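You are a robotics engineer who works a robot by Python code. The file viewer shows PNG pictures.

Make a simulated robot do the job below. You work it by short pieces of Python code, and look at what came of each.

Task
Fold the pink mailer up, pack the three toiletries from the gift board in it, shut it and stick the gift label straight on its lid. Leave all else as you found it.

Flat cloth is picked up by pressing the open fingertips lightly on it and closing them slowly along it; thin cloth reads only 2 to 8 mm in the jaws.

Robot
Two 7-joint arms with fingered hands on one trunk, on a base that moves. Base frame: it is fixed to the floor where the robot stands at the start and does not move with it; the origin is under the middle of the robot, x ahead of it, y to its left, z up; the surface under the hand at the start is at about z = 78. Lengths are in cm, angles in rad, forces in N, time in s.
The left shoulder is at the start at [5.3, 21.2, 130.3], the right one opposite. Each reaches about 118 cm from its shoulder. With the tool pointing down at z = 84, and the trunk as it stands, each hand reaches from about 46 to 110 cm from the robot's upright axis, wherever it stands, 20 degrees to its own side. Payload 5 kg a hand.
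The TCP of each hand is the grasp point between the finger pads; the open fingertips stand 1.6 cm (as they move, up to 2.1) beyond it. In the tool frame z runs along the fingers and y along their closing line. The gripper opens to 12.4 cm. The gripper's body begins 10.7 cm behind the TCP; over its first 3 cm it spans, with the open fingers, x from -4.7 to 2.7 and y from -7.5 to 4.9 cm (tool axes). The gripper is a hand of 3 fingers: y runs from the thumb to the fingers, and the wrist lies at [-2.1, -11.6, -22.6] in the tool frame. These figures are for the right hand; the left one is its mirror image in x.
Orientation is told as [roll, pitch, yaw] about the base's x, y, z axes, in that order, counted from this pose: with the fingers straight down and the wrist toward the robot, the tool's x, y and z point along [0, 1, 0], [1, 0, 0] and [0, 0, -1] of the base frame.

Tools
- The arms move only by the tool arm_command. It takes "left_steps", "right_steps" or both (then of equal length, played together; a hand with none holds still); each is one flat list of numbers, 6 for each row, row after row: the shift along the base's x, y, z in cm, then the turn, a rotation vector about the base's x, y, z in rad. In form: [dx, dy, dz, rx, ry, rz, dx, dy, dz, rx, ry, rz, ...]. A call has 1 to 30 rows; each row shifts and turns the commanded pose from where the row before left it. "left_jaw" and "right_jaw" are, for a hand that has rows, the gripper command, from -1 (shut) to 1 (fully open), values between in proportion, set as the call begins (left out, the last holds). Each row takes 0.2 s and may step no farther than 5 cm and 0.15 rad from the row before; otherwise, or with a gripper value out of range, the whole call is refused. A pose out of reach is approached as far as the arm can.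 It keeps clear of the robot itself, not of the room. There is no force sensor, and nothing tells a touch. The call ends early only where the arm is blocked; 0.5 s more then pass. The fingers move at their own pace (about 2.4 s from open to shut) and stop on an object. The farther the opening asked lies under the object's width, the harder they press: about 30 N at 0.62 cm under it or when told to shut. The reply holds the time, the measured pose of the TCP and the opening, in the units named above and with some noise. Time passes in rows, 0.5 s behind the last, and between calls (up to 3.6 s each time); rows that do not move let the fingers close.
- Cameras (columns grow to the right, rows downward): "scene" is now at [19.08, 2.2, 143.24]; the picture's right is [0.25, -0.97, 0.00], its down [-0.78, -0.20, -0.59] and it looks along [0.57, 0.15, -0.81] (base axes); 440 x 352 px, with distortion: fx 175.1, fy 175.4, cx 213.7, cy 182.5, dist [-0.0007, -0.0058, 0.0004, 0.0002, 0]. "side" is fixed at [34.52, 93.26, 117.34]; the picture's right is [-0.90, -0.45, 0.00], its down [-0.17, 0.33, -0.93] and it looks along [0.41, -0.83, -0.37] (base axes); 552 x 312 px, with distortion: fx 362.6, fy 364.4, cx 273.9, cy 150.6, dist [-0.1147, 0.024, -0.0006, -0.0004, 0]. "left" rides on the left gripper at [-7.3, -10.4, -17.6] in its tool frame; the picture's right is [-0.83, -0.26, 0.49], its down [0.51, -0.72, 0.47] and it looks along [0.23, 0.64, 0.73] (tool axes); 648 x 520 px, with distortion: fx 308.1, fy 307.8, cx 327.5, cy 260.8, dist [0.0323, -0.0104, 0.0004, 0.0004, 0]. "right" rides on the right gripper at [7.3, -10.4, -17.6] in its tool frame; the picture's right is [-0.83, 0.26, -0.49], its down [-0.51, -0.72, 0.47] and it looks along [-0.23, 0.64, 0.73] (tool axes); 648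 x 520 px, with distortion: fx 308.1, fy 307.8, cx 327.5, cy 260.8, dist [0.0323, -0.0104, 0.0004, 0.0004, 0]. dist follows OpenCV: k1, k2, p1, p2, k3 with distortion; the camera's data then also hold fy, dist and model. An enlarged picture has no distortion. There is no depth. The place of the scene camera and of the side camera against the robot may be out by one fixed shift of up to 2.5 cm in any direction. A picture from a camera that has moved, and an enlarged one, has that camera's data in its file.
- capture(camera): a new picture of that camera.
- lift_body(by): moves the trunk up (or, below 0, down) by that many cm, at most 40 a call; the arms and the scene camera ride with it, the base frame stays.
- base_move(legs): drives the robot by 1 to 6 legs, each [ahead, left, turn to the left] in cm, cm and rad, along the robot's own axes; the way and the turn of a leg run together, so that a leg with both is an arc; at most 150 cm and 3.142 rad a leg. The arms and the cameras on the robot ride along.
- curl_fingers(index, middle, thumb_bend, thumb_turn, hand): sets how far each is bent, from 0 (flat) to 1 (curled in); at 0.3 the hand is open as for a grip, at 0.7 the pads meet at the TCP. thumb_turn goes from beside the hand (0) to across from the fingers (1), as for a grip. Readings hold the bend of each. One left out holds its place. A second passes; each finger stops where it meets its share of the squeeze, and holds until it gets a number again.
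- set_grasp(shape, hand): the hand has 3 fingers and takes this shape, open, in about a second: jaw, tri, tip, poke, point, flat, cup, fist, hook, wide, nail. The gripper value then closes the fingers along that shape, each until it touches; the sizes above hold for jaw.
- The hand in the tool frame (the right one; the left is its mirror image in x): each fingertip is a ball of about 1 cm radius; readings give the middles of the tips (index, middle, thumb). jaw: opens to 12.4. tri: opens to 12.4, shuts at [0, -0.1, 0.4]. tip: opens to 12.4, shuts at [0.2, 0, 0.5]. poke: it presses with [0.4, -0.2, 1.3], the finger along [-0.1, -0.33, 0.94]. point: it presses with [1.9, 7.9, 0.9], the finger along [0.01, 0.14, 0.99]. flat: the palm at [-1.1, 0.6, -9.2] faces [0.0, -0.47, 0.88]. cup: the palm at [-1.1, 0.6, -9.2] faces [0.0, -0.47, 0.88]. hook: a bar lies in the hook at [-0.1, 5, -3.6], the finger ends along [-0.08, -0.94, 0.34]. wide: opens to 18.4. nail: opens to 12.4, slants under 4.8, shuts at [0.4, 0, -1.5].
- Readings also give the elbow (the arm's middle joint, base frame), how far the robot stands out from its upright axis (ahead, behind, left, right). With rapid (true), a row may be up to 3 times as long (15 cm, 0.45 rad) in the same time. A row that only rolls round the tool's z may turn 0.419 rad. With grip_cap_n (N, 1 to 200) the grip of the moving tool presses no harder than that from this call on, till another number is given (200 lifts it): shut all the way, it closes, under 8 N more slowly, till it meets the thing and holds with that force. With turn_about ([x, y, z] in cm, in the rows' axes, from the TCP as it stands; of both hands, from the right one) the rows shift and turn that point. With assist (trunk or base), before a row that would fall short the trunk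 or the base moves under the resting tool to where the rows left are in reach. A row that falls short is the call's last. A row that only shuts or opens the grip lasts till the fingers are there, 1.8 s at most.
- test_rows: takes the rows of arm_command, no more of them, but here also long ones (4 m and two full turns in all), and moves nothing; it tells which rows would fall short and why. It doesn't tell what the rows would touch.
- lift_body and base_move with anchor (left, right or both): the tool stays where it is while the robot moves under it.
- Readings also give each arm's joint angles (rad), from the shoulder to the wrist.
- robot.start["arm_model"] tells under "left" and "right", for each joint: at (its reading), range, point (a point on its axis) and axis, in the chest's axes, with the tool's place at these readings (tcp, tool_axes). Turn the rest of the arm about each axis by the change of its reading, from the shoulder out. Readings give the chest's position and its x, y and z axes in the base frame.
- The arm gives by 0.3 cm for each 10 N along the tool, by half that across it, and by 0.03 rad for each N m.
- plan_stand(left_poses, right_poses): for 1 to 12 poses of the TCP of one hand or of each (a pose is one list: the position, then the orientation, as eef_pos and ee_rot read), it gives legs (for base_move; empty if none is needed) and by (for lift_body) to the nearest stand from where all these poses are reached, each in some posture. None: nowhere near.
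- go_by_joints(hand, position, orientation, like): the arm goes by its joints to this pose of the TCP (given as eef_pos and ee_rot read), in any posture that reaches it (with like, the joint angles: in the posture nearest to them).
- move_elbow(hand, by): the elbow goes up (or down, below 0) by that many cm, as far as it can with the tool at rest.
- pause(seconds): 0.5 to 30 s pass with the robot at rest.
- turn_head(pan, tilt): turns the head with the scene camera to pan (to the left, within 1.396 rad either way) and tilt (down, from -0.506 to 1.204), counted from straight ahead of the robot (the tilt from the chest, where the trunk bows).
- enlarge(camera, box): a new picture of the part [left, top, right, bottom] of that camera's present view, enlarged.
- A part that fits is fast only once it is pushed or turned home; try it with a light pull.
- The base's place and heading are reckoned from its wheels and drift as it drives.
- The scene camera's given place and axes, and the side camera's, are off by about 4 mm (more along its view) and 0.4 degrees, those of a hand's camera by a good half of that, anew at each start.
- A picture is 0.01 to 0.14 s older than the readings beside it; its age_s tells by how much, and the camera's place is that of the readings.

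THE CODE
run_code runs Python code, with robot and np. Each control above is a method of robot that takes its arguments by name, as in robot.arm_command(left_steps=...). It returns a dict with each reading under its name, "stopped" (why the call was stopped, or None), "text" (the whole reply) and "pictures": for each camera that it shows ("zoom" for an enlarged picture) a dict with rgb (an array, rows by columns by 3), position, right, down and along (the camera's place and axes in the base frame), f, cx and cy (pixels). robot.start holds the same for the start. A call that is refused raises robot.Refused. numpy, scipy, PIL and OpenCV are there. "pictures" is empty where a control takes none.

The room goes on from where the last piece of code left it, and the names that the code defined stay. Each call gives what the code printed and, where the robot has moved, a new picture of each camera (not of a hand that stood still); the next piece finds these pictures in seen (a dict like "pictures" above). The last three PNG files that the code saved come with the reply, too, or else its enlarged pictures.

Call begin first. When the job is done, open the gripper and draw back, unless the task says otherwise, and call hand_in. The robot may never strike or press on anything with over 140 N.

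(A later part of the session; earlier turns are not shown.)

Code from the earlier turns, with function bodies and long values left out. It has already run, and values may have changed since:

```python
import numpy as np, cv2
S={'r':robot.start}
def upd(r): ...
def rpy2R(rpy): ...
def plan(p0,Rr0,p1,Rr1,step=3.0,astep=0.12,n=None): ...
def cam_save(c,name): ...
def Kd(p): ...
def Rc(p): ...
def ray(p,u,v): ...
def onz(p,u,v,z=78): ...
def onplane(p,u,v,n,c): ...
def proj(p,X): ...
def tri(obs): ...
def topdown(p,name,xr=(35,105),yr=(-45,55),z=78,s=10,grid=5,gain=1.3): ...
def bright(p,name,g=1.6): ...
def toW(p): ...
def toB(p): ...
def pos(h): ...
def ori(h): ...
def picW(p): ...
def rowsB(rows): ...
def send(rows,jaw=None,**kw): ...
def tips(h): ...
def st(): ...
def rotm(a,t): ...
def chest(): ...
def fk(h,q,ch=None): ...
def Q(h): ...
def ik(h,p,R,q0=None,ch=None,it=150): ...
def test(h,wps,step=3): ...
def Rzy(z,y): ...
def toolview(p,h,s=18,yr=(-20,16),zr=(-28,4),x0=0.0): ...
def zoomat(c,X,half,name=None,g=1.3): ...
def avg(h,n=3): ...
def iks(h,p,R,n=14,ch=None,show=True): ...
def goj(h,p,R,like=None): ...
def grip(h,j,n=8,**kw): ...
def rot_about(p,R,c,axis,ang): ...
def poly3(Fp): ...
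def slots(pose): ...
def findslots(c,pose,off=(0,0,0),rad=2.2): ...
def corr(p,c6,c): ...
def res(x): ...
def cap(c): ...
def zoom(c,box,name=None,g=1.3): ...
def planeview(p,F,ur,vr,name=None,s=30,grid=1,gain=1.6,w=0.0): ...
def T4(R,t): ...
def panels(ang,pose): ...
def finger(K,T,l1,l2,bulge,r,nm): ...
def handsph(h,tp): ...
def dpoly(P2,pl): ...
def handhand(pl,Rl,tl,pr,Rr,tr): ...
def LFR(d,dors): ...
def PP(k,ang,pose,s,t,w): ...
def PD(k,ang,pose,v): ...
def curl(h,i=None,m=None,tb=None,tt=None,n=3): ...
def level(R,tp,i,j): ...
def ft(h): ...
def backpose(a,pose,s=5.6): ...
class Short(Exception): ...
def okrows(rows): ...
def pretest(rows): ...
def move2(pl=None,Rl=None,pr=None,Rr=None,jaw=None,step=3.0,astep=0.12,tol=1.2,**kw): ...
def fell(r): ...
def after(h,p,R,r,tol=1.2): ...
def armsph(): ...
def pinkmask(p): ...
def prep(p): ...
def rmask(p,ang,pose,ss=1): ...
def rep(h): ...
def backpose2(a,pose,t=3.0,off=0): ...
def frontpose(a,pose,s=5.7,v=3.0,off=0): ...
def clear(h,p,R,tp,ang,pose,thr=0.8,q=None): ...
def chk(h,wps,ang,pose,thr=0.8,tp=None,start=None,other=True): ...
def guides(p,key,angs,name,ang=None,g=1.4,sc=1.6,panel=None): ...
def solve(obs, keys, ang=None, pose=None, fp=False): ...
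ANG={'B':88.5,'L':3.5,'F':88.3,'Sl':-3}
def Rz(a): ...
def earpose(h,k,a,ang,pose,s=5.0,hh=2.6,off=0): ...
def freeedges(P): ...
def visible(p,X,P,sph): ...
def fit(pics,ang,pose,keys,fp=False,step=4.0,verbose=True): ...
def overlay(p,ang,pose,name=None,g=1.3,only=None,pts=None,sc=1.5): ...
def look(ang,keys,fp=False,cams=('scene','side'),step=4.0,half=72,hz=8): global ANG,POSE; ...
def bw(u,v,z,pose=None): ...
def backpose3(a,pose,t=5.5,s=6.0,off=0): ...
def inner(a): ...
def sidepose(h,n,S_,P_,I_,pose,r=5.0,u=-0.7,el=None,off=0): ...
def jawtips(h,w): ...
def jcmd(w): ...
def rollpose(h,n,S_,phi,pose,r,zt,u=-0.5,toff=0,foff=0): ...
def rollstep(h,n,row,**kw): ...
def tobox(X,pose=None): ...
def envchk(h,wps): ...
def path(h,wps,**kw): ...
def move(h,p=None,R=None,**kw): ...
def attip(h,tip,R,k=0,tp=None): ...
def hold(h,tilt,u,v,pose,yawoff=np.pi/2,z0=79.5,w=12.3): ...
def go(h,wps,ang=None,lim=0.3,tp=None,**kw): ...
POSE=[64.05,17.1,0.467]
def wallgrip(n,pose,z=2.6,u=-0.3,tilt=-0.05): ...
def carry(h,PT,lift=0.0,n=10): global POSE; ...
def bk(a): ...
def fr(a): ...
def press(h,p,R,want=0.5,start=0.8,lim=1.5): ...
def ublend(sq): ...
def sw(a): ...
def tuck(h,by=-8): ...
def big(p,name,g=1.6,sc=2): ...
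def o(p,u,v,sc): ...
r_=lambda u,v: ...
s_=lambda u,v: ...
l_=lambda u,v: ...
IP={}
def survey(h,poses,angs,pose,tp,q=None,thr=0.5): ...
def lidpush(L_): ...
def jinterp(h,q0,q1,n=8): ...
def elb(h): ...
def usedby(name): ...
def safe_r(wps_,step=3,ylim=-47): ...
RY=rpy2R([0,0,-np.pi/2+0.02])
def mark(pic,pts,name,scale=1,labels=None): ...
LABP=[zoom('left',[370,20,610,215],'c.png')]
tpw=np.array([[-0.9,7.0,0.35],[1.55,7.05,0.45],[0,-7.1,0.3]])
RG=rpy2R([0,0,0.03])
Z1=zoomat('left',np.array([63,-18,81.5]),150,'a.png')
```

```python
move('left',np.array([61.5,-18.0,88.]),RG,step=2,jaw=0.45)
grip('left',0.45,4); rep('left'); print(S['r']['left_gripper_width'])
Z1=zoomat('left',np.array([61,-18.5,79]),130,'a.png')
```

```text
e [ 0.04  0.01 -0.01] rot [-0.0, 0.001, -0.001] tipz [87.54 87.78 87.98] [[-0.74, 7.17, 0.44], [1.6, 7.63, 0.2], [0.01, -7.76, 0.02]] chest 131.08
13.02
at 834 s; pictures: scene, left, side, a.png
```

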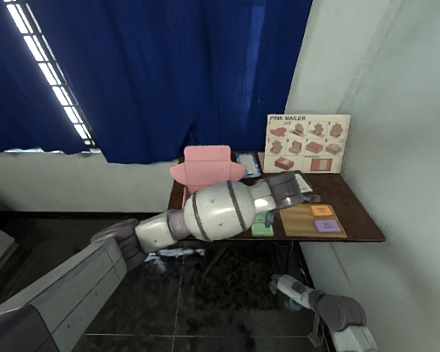

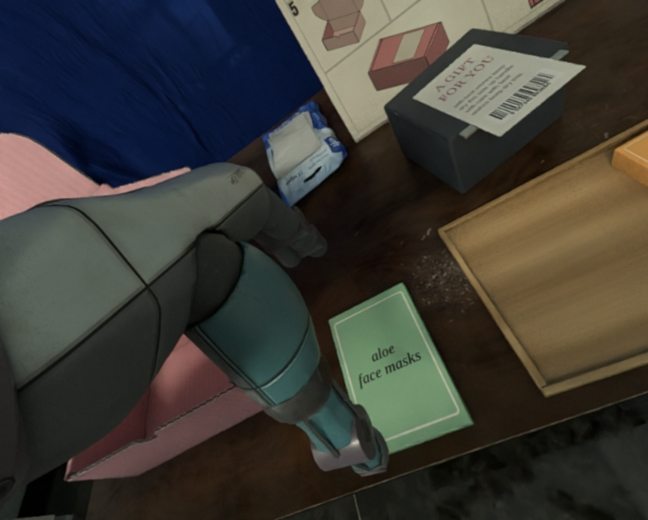

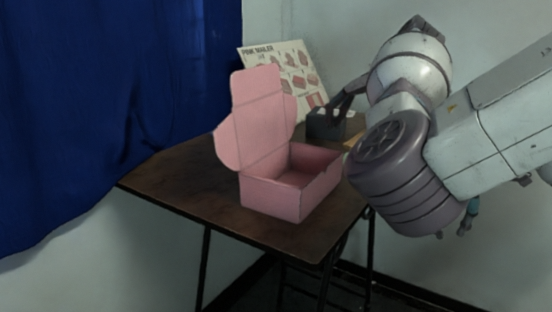

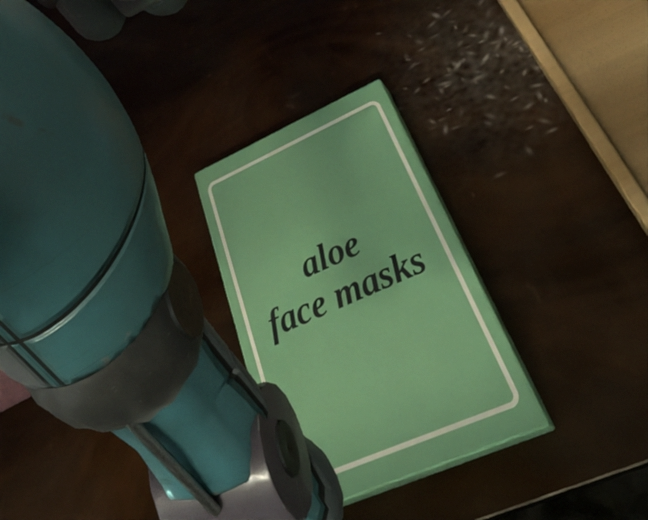

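```python
cs={nm:onz(Z1,u_,v_,z_) for nm,(u_,v_,z_) in {'FL':(195,175,79.15),'FR':(380,79,79.15),'NRb':(554,429,78.0),'Nb':(345,505,78.0)}.items()}
for k_,v_ in cs.items(): print(k_,np.round(v_,2))
upd(robot.set_grasp(shape='wide',hand='left')); grip('left',0.6,3); grip('left',0.45,3); rep('left'); print(S['r']['left_gripper_width'])
gx=((cs['FL'][0]+cs['FR'][0])/2+(cs['NRb'][0]+cs['Nb'][0])/2)/2; gy=(cs['FL'][1]+cs['FR'][1])/2-0.2
print(gx,gy)
RG=rotm([0,1,0],-0.022)@rpy2R([0,0,0.03])
print(np.round(RG@np.array([0,-7.7,0]),2))
go('left',[(np.array([gx,gy-0.15,81.5]),RG)],step=2.0); rep('left')
for z_ in (80.2,79.6,79.3):
    move('left',np.array([gx,gy-0.15,z_]),RG,step=0.7); rep('left')
print(np.round(tips('left'),2))
Z1=zoomat('left',np.array([61,-18.5,79]),170,'a.png')
Z2=zoomat('side',np.array([61,-18.5,79]),50,'b.png')
```

```text
FL [ 66.5  -14.6   79.15]
FR [ 66.51 -22.98  79.15]
NRb [ 54.19 -22.87  78.  ]
Nb [ 54.21 -16.02  78.  ]
  e [ 0.03  0.02 -0.01] rot [-0.0, 0.001, -0.001] tipz [87.79 87.66 88.04] [[-0.81, 7.63, 0.19], [1.48, 7.62, 0.32], [0.02, -7.76, -0.04]] chest 131.08
13.11
60.351685350717176 -18.98991326000249
[-7.69 -0.23 -0.17]
  e [0.01 0.17 0.07] rot [-0.002, -0.0, -0.001] tipz [81.65 81.41 81.44] [[-0.77, 7.55, 0.09], [1.48, 7.62, 0.32], [0.02, -7.76, -0.04]] chest 131.04
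  e [ 0.07  0.05 -0.02] rot [-0.002, 0.003, -0.001] tipz [80.24 80.   80.07] [[-0.77, 7.55, 0.09], [1.48, 7.62, 0.32], [0.02, -7.76, -0.04]] chest 131.03
  e [ 0.01  0.03 -0.04] rot [-0.004, 0.003, -0.001] tipz [79.62 79.38 79.45] [[-0.77, 7.55, 0.09], [1.48, 7.62, 0.32], [0.02, -7.76, -0.04]] chest 131.03
  e [ 0.04  0.22 -0.05] rot [-0.004, 0.003, -0.001] tipz [79.31 79.07 79.14] [[-0.77, 7.55, 0.09], [1.48, 7.62, 0.32], [0.02, -7.76, -0.04]] chest 131.04
[[ 67.96 -19.47  79.31]
 [ 67.97 -17.22  79.07]
 [ 52.64 -19.12  79.14]]
at 842 s; pictures: scene, left, side, a.png, b.png
```

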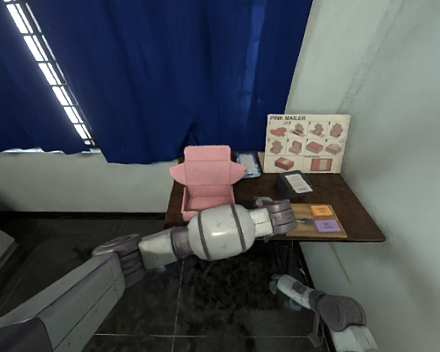

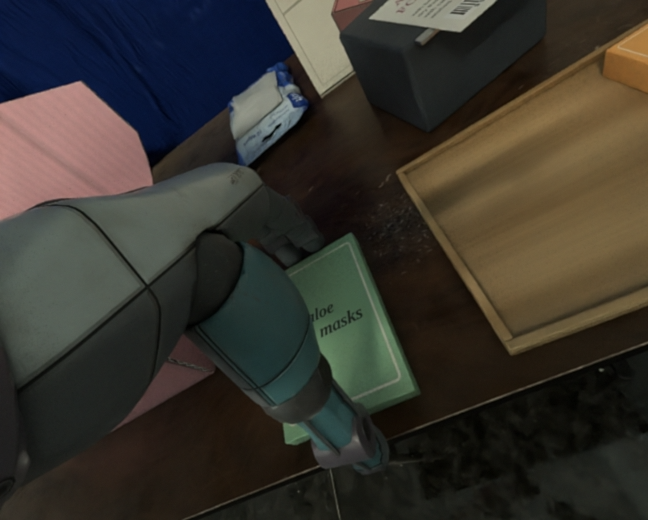

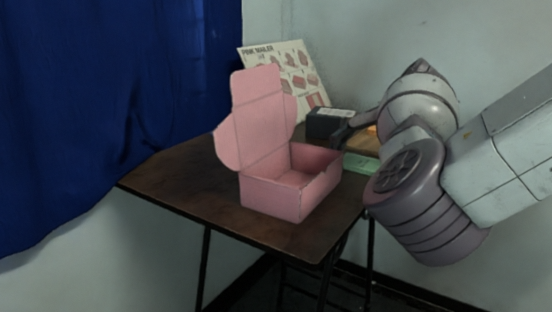

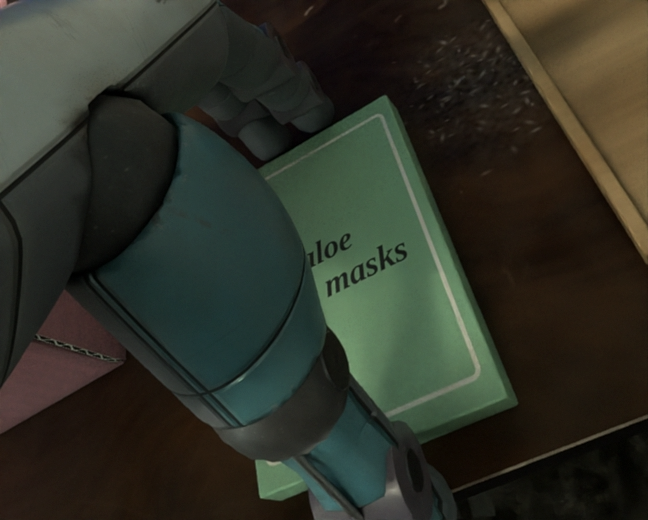

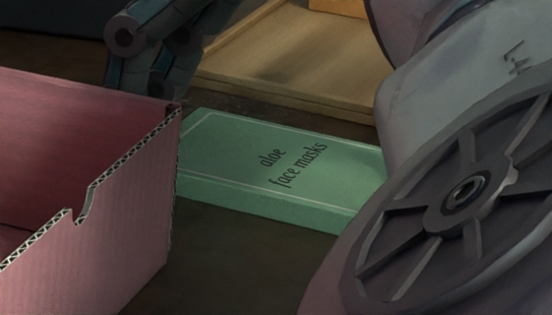

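```python
pg=np.array([gx,gy-0.15,79.2])
move('left',pg,RG,step=0.7); rep('left')
grip('left',0.25,5,grip_cap_n=7); rep('left'); print(S['r']['left_gripper_width'])
grip('left',-1,4,grip_cap_n=7); rep('left'); print(S['r']['left_gripper_width'])
grip('left',-1,3,grip_cap_n=12); rep('left'); print(S['r']['left_gripper_width'])
print(np.round(tips('left'),2))
Z1=zoomat('left',np.array([61,-18.5,79]),170,'a.png')
```

```text
e [0.01 0.04 0.07] rot [-0.003, -0.0, -0.001] tipz [79.35 79.19 79.14] [[-0.77, 7.55, 0.09], [1.52, 7.57, 0.24], [0.02, -7.76, -0.04]] chest 131.04
  e [-0.09  0.05  0.19] rot [-0.003, -0.002, -0.001] tipz [79.09 79.08 79.04] [[-0.85, 7.03, 0.47], [1.52, 7.14, 0.48], [0.02, -7.07, 0.18]] chest 131.04
11.66
  e [-0.09  0.05  0.19] rot [-0.005, -0.004, -0.002] tipz [79.11 79.09 79.03] [[-0.85, 7.03, 0.47], [1.52, 7.14, 0.48], [0.02, -7.07, 0.18]] chest 131.04
11.66
  e [0.11 0.08 0.25] rot [-0.01, -0.006, -0.003] tipz [79.17 79.1  79.06] [[-0.82, 6.78, 0.48], [1.59, 6.89, 0.53], [-0.07, -7.15, 0.19]] chest 131.04
12.24
[[ 67.27 -19.7   79.17]
 [ 67.32 -17.29  79.1 ]
 [ 53.32 -19.33  79.06]]
at 846 s; pictures: scene, left, side, a.png
```

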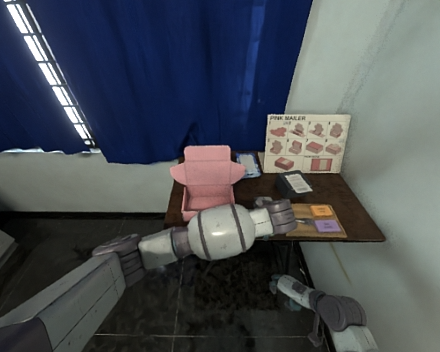

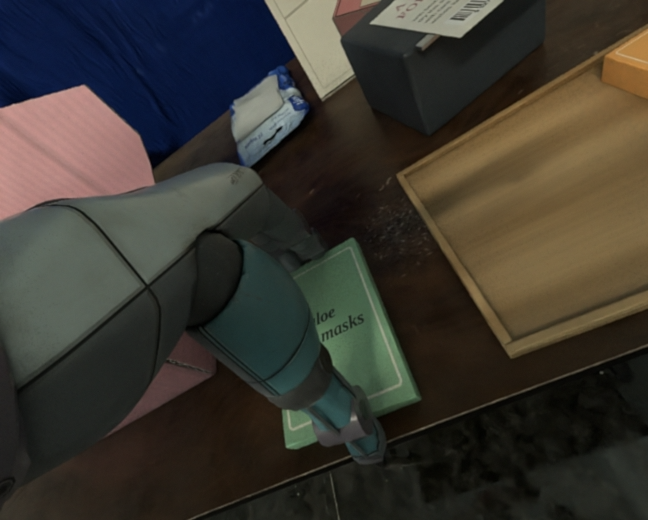

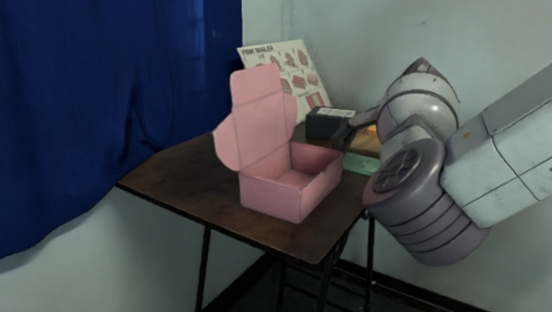

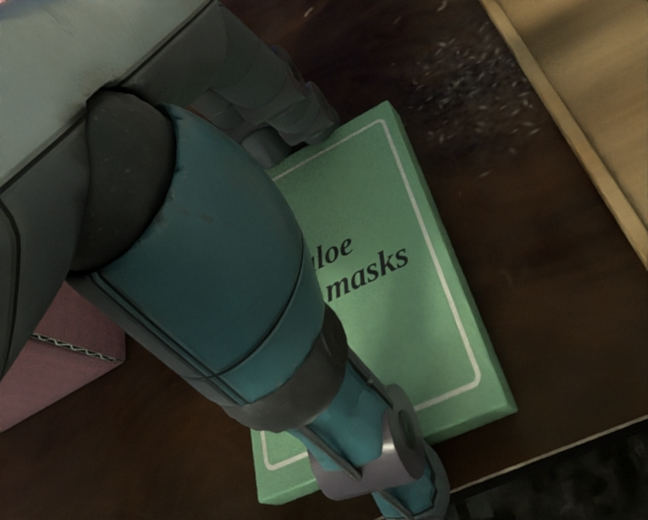

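```python
move('left',pg+np.array([0.3,0,0.8]),RG,step=0.4); rep('left'); print(S['r']['left_gripper_width'])
move('left',pg+np.array([1.5,0,2.0]),RG,step=0.5); rep('left'); print(S['r']['left_gripper_width'])
upd(robot.pause(seconds=1)); rep('left')
Z1=zoomat('left',np.array([62.5,-18.5,81]),170,'a.png')
Z2=zoomat('side',np.array([62,-18.5,80]),50,'b.png')
```

```text
e [-0.01  0.16  0.04] rot [-0.002, -0.0, -0.002] tipz [79.71 79.66 79.69] [[-0.82, 6.78, 0.48], [1.59, 6.89, 0.53], [-0.07, -7.15, 0.19]] chest 131.03
12.24
  e [ 0.04  0.22 -0.03] rot [-0.004, 0.001, -0.002] tipz [80.84 80.78 80.83] [[-0.82, 6.78, 0.48], [1.59, 6.89, 0.53], [-0.07, -7.15, 0.19]] chest 131.05
12.24
  e [ 0.01  0.23 -0.06] rot [-0.004, 0.001, -0.002] tipz [80.81 80.75 80.8 ] [[-0.82, 6.78, 0.48], [1.59, 6.89, 0.53], [-0.07, -7.15, 0.19]] chest 131.05
at 849 s; pictures: scene, left, side, a.png, b.png
```

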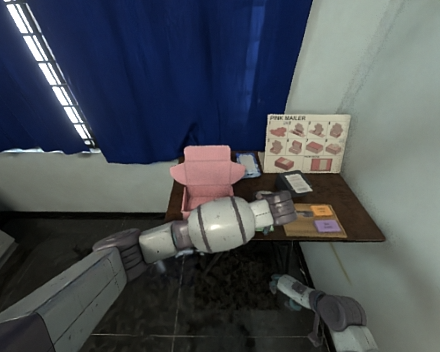

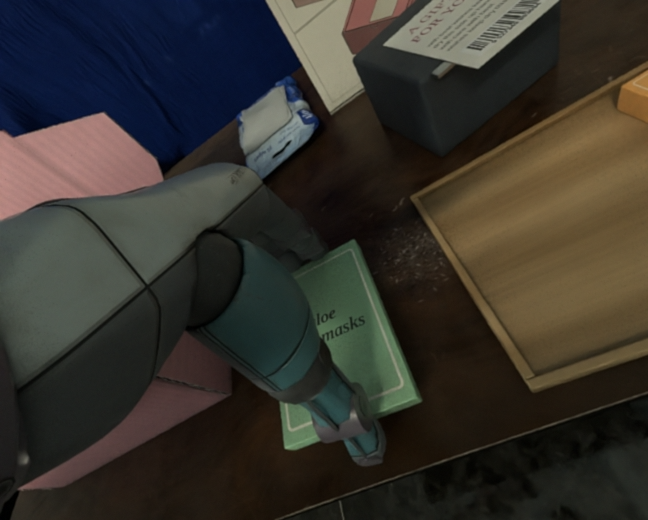

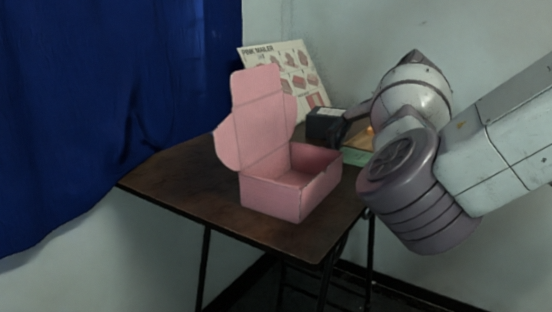

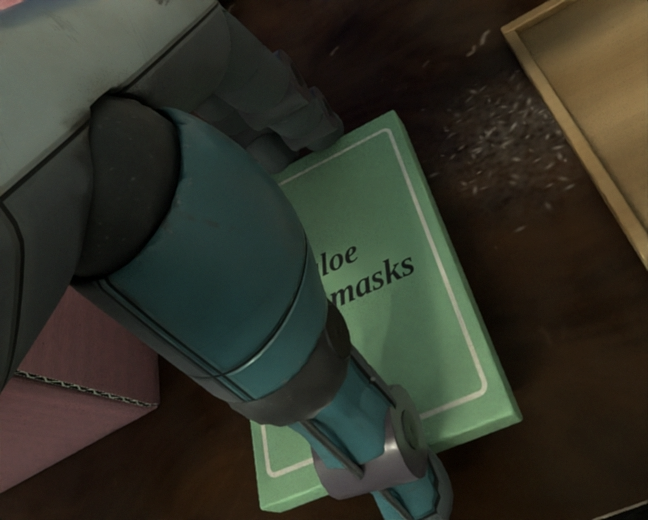

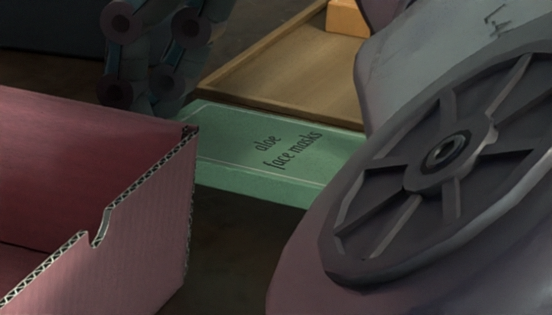

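```python
def Rz3(a): return rotm([0,0,1],a)
RGf=Rz3(-np.pi/2-0.03+0.035)@RG
path('left',[(np.array([63,-19,82.]),RG),(np.array([63,-19,82.]),Rz3(-0.8)@RG),(np.array([63,-19,83.5]),RGf)],step=1.2,astep=0.07)
rep('left')
pt=bw(0.85,0.1,0); pt[2]=89
go('left',[(np.array([64,-19,89.]),RGf),(np.array([67,-8,89.]),RGf),(pt,RGf)],step=1.5,tp=tpw)
rep('left'); print(S['r']['left_gripper_width'])
look(ANG,['B','L'],True,cams=('scene','left'))
```

```text
e [-0.02  0.12  0.12] rot [-0.001, -0.002, -0.002] tipz [83.3  83.25 83.27] [[-0.82, 6.78, 0.48], [1.59, 6.89, 0.53], [-0.07, -7.15, 0.19]] chest 131.02
  e [0.04 0.04 0.13] rot [-0.002, -0.002, -0.0] tipz [88.87 88.82 88.72] [[-0.93, 6.83, 0.42], [1.57, 7.0, 0.48], [0.03, -6.96, 0.24]] chest 130.97
11.49
{'B': 85.0, 'L': -3.0, 'F': 87.5, 'Sl': 88.0, 'Fl': 89.0, 'Bl': 87.5, 'Pl': 90, 'Il': 90, 'Fr': 88.0, 'Br': 93.0, 'Sr': 89, 'Pr': 90, 'Ir': 90} [68.08, 3.36, 0.042] cost 278.9
at 859 s; pictures: scene, left, side, a.png, b.png
```

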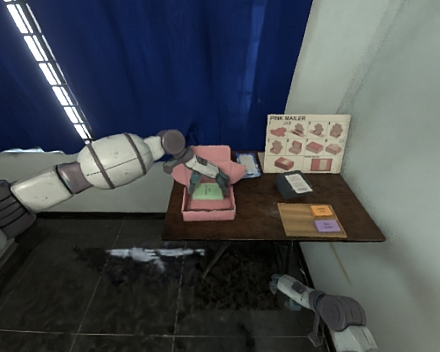

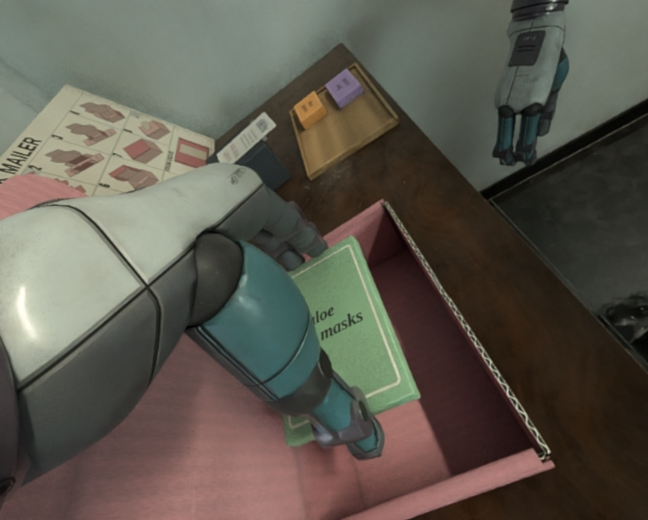

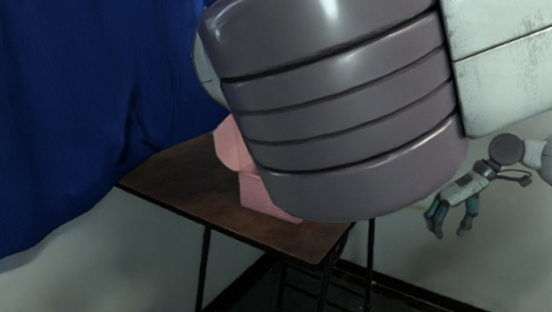

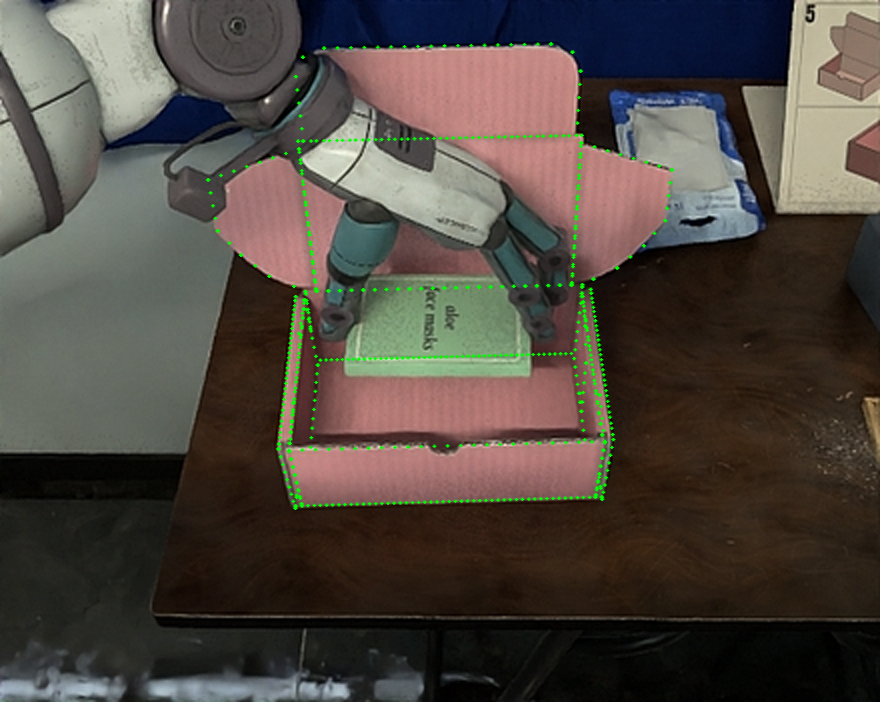

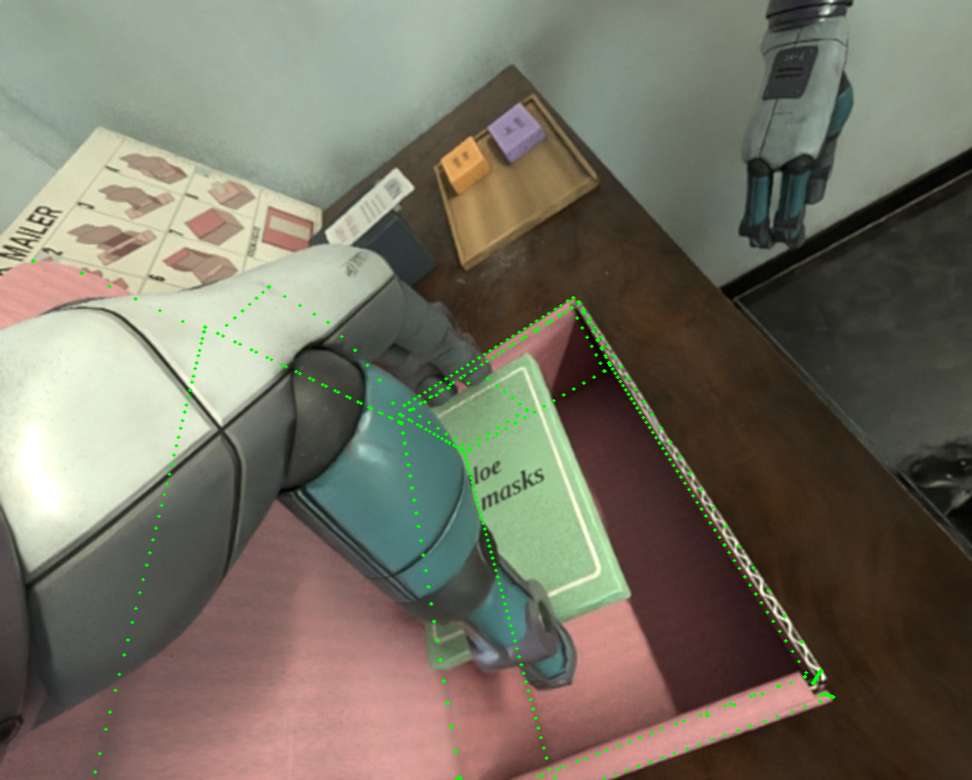

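```python
POSE=[68.1,3.55,0.04]; ANG['B']=84; ANG['L']=-0.5
pt=bw(0.85,0.0,0)
for z_ in (86,83,81,80.2,79.8,79.55):
    pt[2]=z_
    move('left',pt.copy(),RGf,step=1.0); rep('left')
Z2=zoomat('scene',bw(0,0,0)*np.array([1,1,0])+np.array([0,0,84]),50,'b.png')
```

```text
e [ 0.2  -0.08  0.08] rot [-0.001, 0.0, -0.0] tipz [85.82 85.76 85.68] [[-0.93, 6.83, 0.42], [1.57, 7.0, 0.48], [0.03, -6.96, 0.24]] chest 131.01
  e [0.07 0.05 0.09] rot [-0.001, 0.0, -0.0] tipz [82.66 82.77 82.6 ] [[-0.8, 6.93, 0.59], [1.57, 7.0, 0.48], [0.03, -7.1, 0.33]] chest 131.01
  e [0.05 0.   0.19] rot [-0.001, -0.002, -0.0] tipz [80.89 80.9  80.77] [[-0.74, 6.9, 0.46], [1.47, 6.92, 0.45], [0.0, -7.27, 0.25]] chest 130.91
  e [ 0.14 -0.01  0.07] rot [-0.001, 0.0, -0.0] tipz [79.96 79.98 79.85] [[-0.82, 6.67, 0.46], [1.47, 6.92, 0.45], [0.05, -7.21, 0.25]] chest 130.91
  e [-0.03  0.09  0.12] rot [-0.006, 0.0, 0.002] tipz [79.65 79.66 79.54] [[-0.82, 6.67, 0.46], [1.47, 6.92, 0.45], [-0.06, -7.21, 0.18]] chest 130.92
  e [-0.02  0.09  0.36] rot [-0.006, 0.0, 0.002] tipz [79.64 79.65 79.53] [[-0.82, 6.67, 0.46], [1.47, 6.92, 0.45], [-0.06, -7.21, 0.18]] chest 130.92
at 863 s; pictures: scene, left, side, b.png
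```

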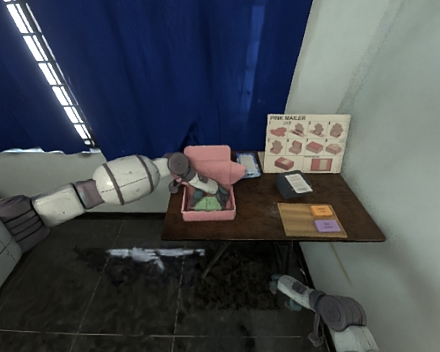

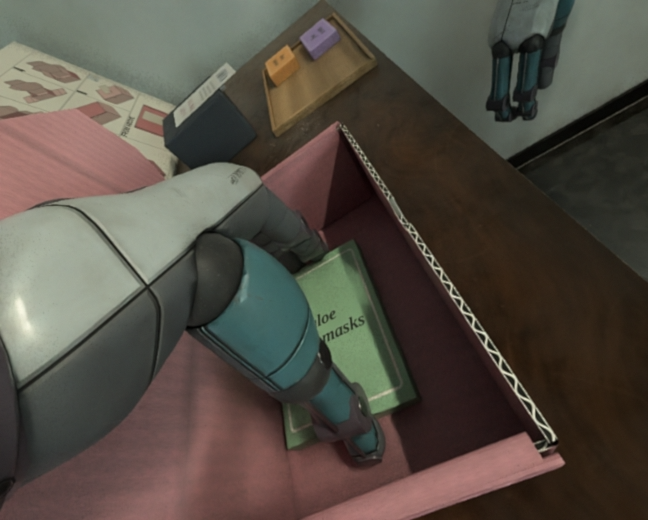

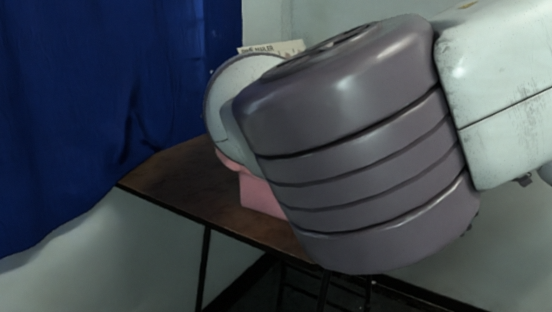

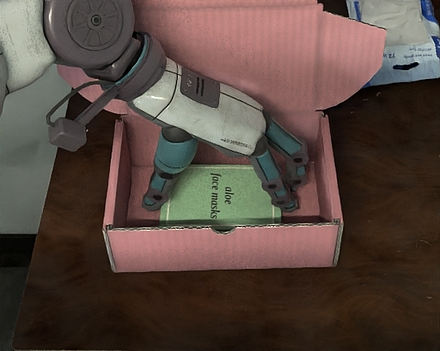

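```python
pt[2]=79.85; move('left',pt.copy(),RGf,step=1.0)
grip('left',0.42,5); rep('left'); print(S['r']['left_gripper_width'])
for z_ in (81.5,85,90):
    pt[2]=z_; move('left',pt.copy(),RGf,step=1.5); rep('left')
upd(robot.set_grasp(shape='jaw',hand='left'))
Z1=zoomat('left',bw(1,0,0)*np.array([1,1,0])+np.array([0,0,79.5]),160,'a.png')
Z2=zoomat('scene',bw(0,0,0)*np.array([1,1,0])+np.array([0,0,84]),50,'b.png')
```

```text
e [-0.05 -0.05 -0.02] rot [-0.001, -0.001, -0.001] tipz [79.58 79.65 79.55] [[-0.85, 6.96, 0.41], [1.55, 7.45, 0.35], [0.06, -7.57, 0.11]] chest 130.91
12.8
  e [0.01 0.1  0.31] rot [-0.001, -0.001, -0.001] tipz [81.56 81.63 81.53] [[-0.85, 6.96, 0.41], [1.55, 7.45, 0.35], [0.06, -7.57, 0.11]] chest 130.91
  e [-0.1   0.03 -0.1 ] rot [-0.001, -0.001, -0.001] tipz [84.65 84.72 84.62] [[-0.85, 6.96, 0.41], [1.55, 7.45, 0.35], [0.06, -7.57, 0.11]] chest 130.94
  e [ 0.09 -0.   -0.08] rot [-0.001, -0.001, -0.001] tipz [89.67 89.74 89.64] [[-0.85, 6.96, 0.41], [1.55, 7.45, 0.35], [0.06, -7.57, 0.11]] chest 130.95
at 871 s; pictures: scene, left, side, a.png, b.png
```

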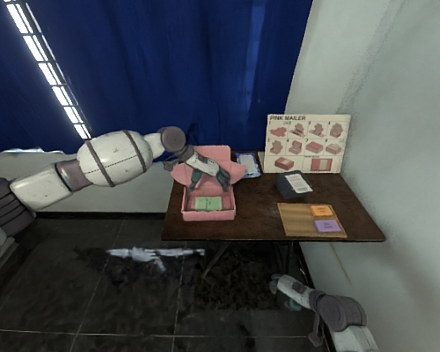

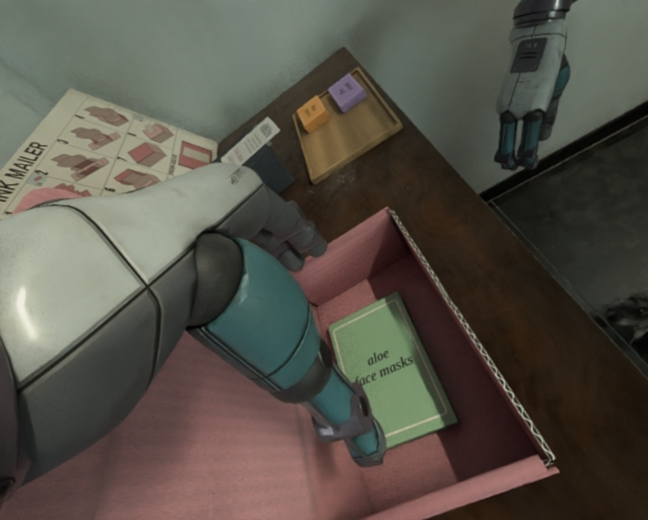

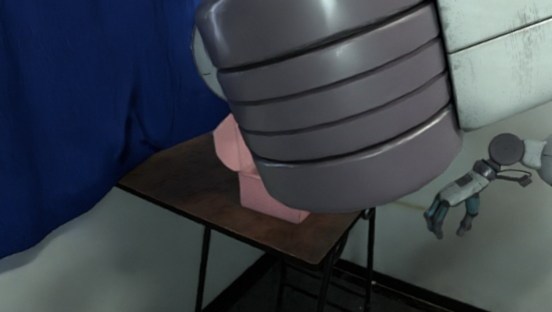

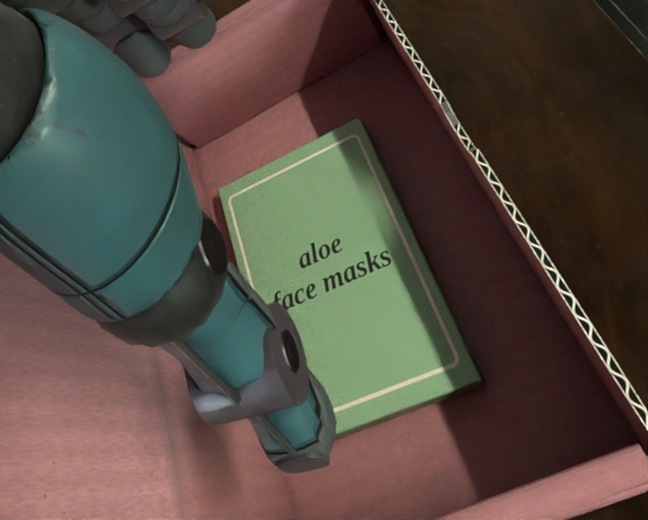

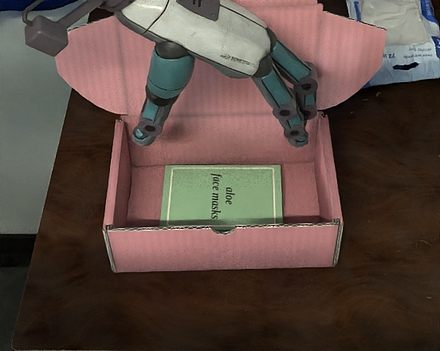

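```python
cs={nm:onz(Z1,u_,v_,z_) for nm,(u_,v_,z_) in {'a':(220,191,79.42),'b':(359,118,79.42),'c':(483,382,78.27)}.items()}
for k_,v_ in cs.items(): print(k_,np.round(v_,2),np.round(tobox(v_),2))
GC=(cs['a']+cs['c'])/2; print(GC,tobox(GC))
RG=rotm([1,0,0],-0.019)@RY
go('left',[(np.array([66,-4,91.]),RG),(np.array([60,-25,90.]),RG),(np.array([58.0,-45.2,86.]),RG)],step=3,jaw=jcmd(9.7))
rep('left'); print(S['r']['left_gripper_width'])
Z1=zoomat('left',np.array([60,-45.3,79.5]),110,'a.png')
tp_=np.array(tips('left'))
mark(Z1,list(IP.values())+[np.r_[t_[:2],78.55] for t_ in tp_],'a.png',1,list(IP.keys())+['I','M','T'])
Z2=zoomat('scene',np.array([60,-45.3,79.5]),30,'b.png')
mark(Z2,list(IP.values())+[np.r_[t_[:2],78.55] for t_ in tp_],'b.png',1,list(IP.keys())+['I','M','T'])
```

```text
a [73.38 -2.3  79.42] [ 5.05 -6.05  1.27]
b [65.07 -2.44 79.42] [-3.26 -5.87  1.27]
c [65.13  9.81 78.27] [-2.71  6.38  0.12]
[69.26  3.76 78.84] [1.17 0.16 0.69]
  e [ 0.16 -0.06 -0.03] rot [0.001, 0.003, -0.002] tipz [85.64 85.57 85.44] [[-0.82, 5.78, 0.44], [1.47, 5.81, 0.5], [0.08, -5.89, 0.42]] chest 131.08
9.96
at 875 s; pictures: scene, left, side, a.png, b.png
```

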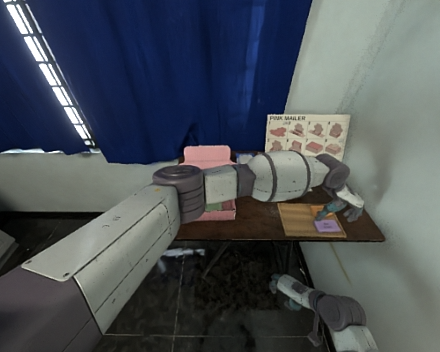

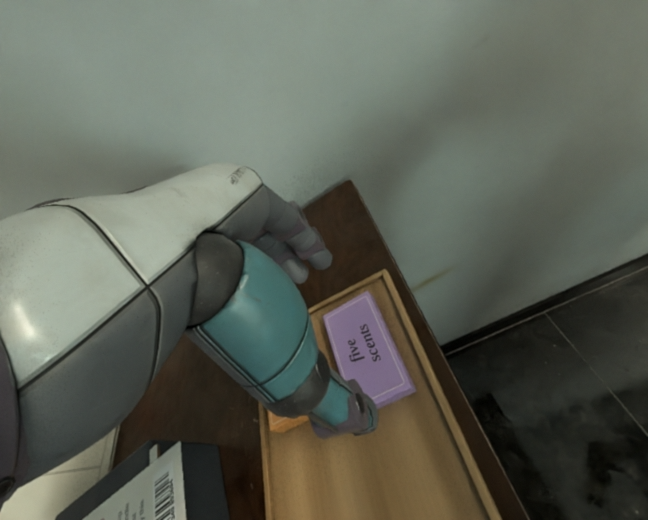

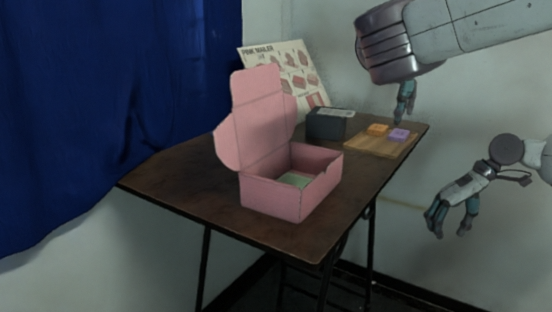

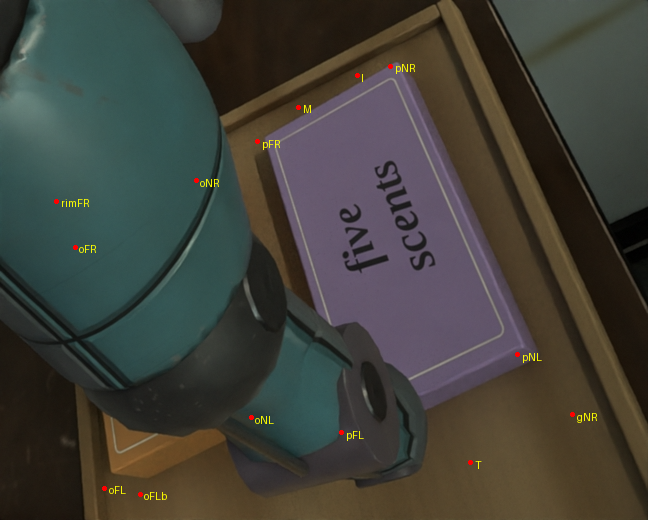

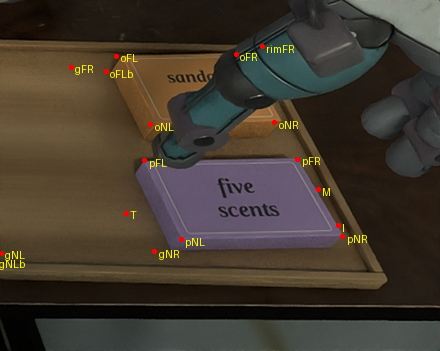

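```python
RG=rotm([1,0,0],-0.008)@RY
pg=np.array([57.8,-45.3,80.2])
for z_ in (82.5,81,80.4,80.15):
    pg[2]=z_; move('left',pg.copy(),RG,step=1.2); rep('left')
print(np.round(tips('left'),2))
grip('left',jcmd(8.0),5,grip_cap_n=7); rep('left'); print(S['r']['left_gripper_width'])
grip('left',-1,4,grip_cap_n=12); rep('left'); print(S['r']['left_gripper_width'])
print(np.round(tips('left'),2))
move('left',pg+np.array([0,0,0.8]),RG,step=0.4); rep('left')
move('left',pg+np.array([0,0,2.8]),RG,step=0.8); rep('left'); print(S['r']['left_gripper_width'])
Z1=zoomat('left',np.array([58,-45.3,82]),130,'a.png')
Z2=zoomat('scene',np.array([60,-45.3,80.5]),30,'b.png')
```

```text
e [-0.05  0.05  0.  ] rot [-0.004, 0.001, -0.0] tipz [82.13 82.07 82.01] [[-0.82, 5.78, 0.44], [1.47, 5.81, 0.5], [0.08, -5.89, 0.42]] chest 131.09
  e [ 0.05  0.   -0.02] rot [-0.005, 0.002, -0.0] tipz [80.62 80.55 80.48] [[-0.82, 5.78, 0.44], [1.47, 5.81, 0.5], [0.08, -5.89, 0.42]] chest 131.09
  e [-0.13  0.19  0.09] rot [-0.005, 0.002, -0.0] tipz [80.11 80.06 79.99] [[-0.76, 5.92, 0.46], [1.47, 5.81, 0.5], [0.08, -5.89, 0.42]] chest 131.09
  e [-0.11  0.16  0.31] rot [-0.006, 0.003, -0.0] tipz [80.09 80.04 79.96] [[-0.76, 5.92, 0.46], [1.47, 5.81, 0.5], [0.08, -5.89, 0.42]] chest 131.09
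[[ 57.04 -51.08  80.09]
 [ 59.27 -50.92  80.04]
 [ 57.65 -39.25  79.96]]
  e [-0.04  0.27  0.03] rot [0.001, 0.001, -0.002] tipz [79.67 79.75 79.71] [[-0.81, 5.1, 0.55], [1.64, 5.2, 0.46], [0.03, -5.5, 0.43]] chest 131.08
8.73
  e [-0.03  0.28  0.03] rot [0.001, 0.001, -0.002] tipz [79.69 79.69 79.71] [[-0.82, 5.04, 0.53], [1.59, 5.14, 0.52], [0.03, -5.5, 0.43]] chest 131.08
8.55
[[ 57.04 -50.08  79.69]
 [ 59.45 -50.14  79.69]
 [ 57.71 -39.53  79.71]]
  e [-0.14  0.01  0.02] rot [0.001, -0.001, -0.002] tipz [80.47 80.49 80.5 ] [[-0.82, 5.04, 0.53], [1.59, 5.14, 0.52], [0.03, -5.5, 0.43]] chest 131.08
  e [-0.06  0.1   0.04] rot [0.001, 0.001, -0.002] tipz [82.5  82.5  82.52] [[-0.82, 5.04, 0.53], [1.59, 5.14, 0.52], [0.03, -5.5, 0.43]] chest 131.12
8.53
at 883 s; pictures: scene, left, side, a.png, b.png
```

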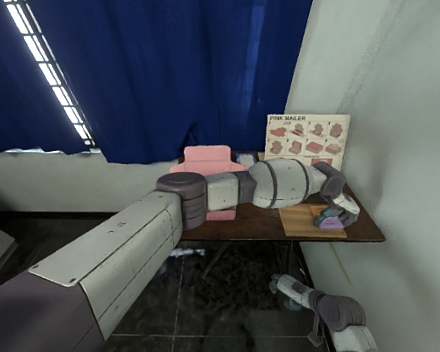

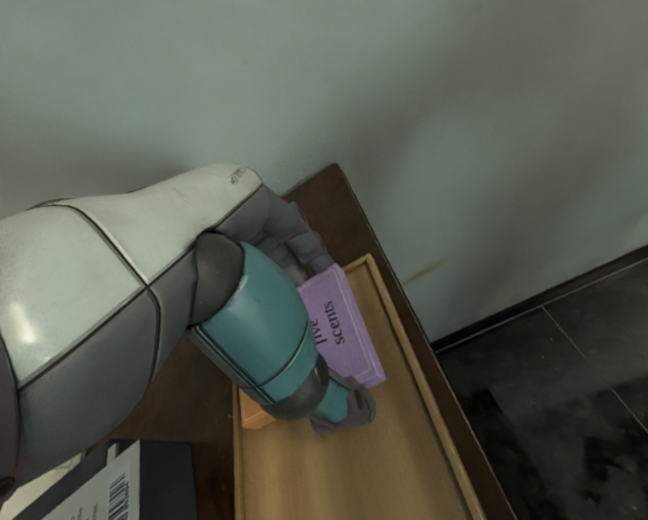

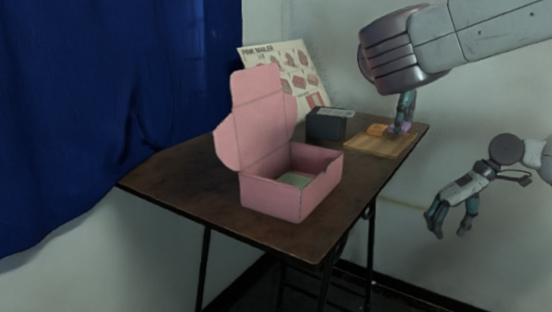

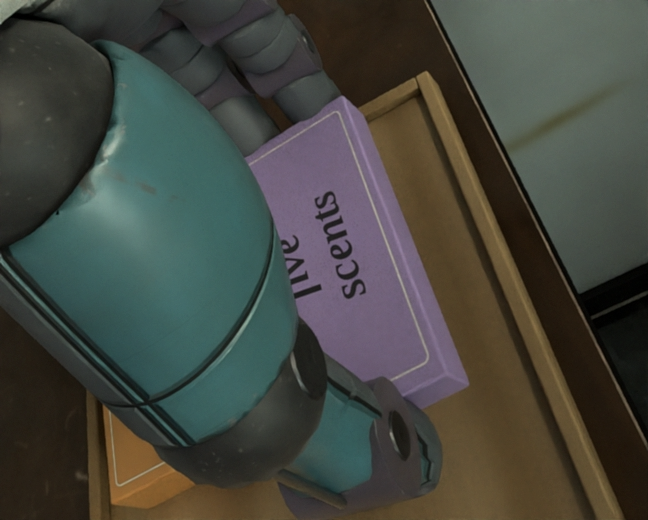

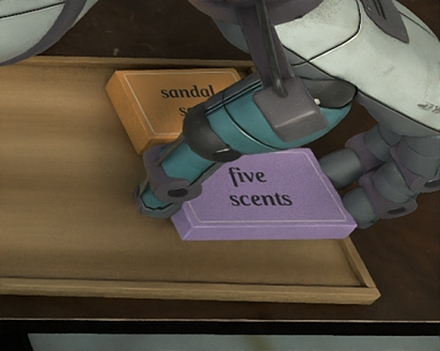

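```python
RGf=Rz3(0.015)@RG
pt=bw(0.85,0.0,0); pt[2]=89
go('left',[(np.array([59,-42,86.]),RG),(np.array([62,-22,89.]),RGf),(np.array([67,-6,89.]),RGf),(pt.copy(),RGf)],step=2.0)
rep('left')
for z_ in (85,82.3,81.5,81.1,80.9):
    pt[2]=z_
    move('left',pt.copy(),RGf,step=1.2); rep('left')
Z1=zoomat('left',bw(1,0,0)*np.array([1,1,0])+np.array([0,0,80.5]),160,'a.png')
Z2=zoomat('scene',bw(0,0,0)*np.array([1,1,0])+np.array([0,0,84]),50,'b.png')
```

```text
e [ 0.05  0.06 -0.07] rot [0.003, 0.002, 0.001] tipz [88.47 88.47 88.47] [[-0.87, 5.05, 0.49], [1.52, 5.13, 0.48], [0.03, -5.5, 0.43]] chest 131.08
  e [ 0.04 -0.03  0.08] rot [0.003, 0.002, 0.001] tipz [84.58 84.72 84.62] [[-0.79, 4.95, 0.53], [1.58, 5.11, 0.38], [0.03, -5.5, 0.43]] chest 131.09
  e [-0.05 -0.12  0.04] rot [0.003, 0.002, 0.001] tipz [81.84 81.98 81.88] [[-0.79, 4.95, 0.53], [1.58, 5.11, 0.38], [0.03, -5.5, 0.43]] chest 131.09
  e [-0.01 -0.02 -0.11] rot [0.003, 0.002, 0.001] tipz [80.89 81.03 80.93] [[-0.79, 4.95, 0.53], [1.58, 5.11, 0.38], [0.03, -5.5, 0.43]] chest 131.09
  e [ 0.11  0.11 -0.17] rot [0.004, 0.003, 0.003] tipz [80.42 80.57 80.48] [[-0.79, 4.95, 0.53], [1.58, 5.11, 0.38], [0.03, -5.5, 0.43]] chest 131.11
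  e [ 0.09  0.08 -0.01] rot [0.001, 0.001, 0.001] tipz [80.4  80.54 80.42] [[-0.79, 4.95, 0.53], [1.58, 5.11, 0.38], [0.03, -5.5, 0.43]] chest 131.11
at 893 s; pictures: scene, left, side, a.png, b.png
```

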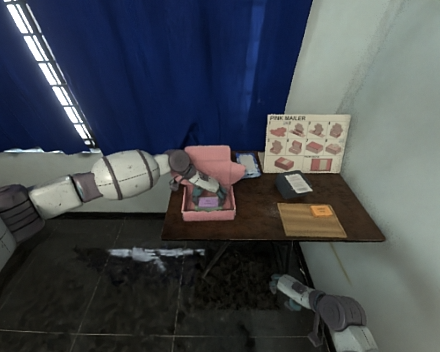

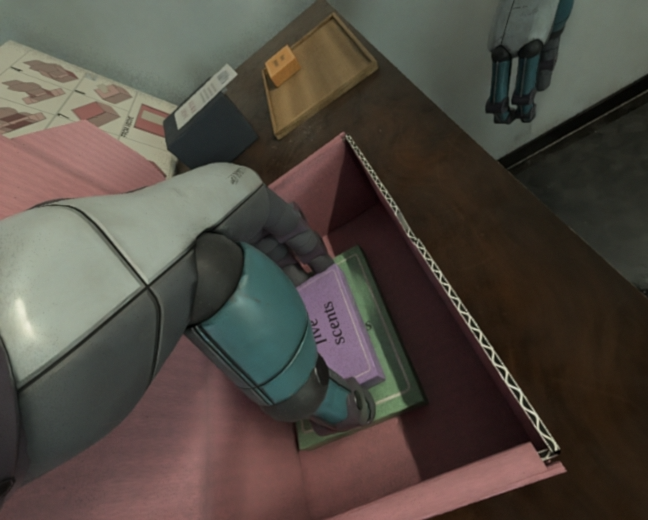

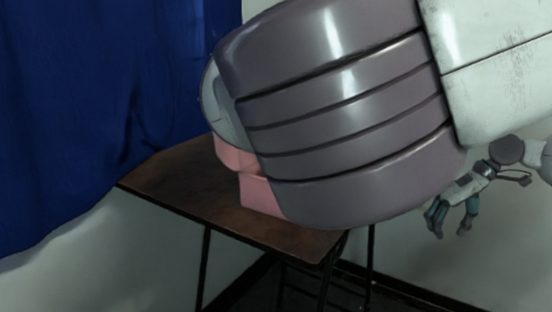

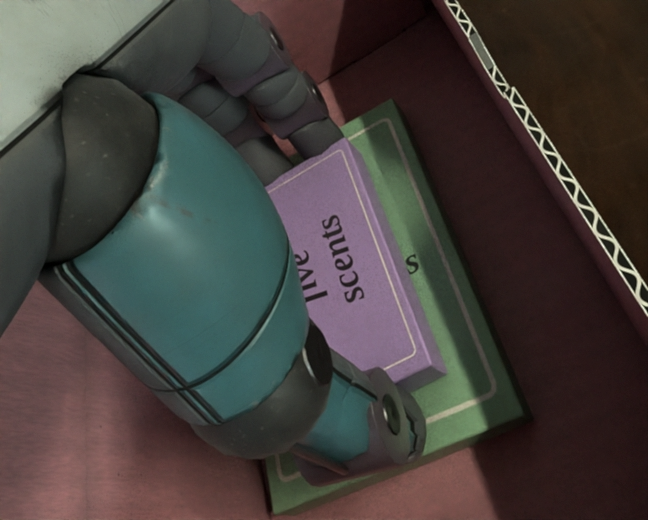

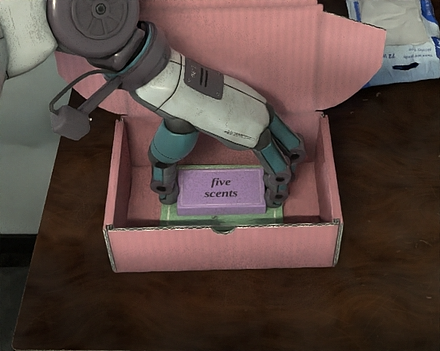

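```python
pt[2]=80.97; move('left',pt.copy(),RGf,step=1.0)
grip('left',jcmd(10.0),5); rep('left'); print(S['r']['left_gripper_width'])
for z_ in (82.5,86,91):
    pt[2]=z_; move('left',pt.copy(),RGf,step=1.5)
Z1=zoomat('left',bw(1,0,0)*np.array([1,1,0])+np.array([0,0,80.5]),140,'a.png')
LABS=zoomat('scene',np.array([78,-37,85.]),26,'b.png')
LABP.append(zoomat('left',np.array([76,-37,85.]),55,'c.png'))
```

```text
e [-0.06 -0.04 -0.04] rot [0.003, 0.001, 0.001] tipz [80.5  80.42 80.48] [[-0.75, 5.51, 0.46], [1.58, 6.13, 0.54], [-0.06, -5.42, 0.42]] chest 131.11
9.37
at 899 s; pictures: scene, left, side, a.png, b.png, c.png
```

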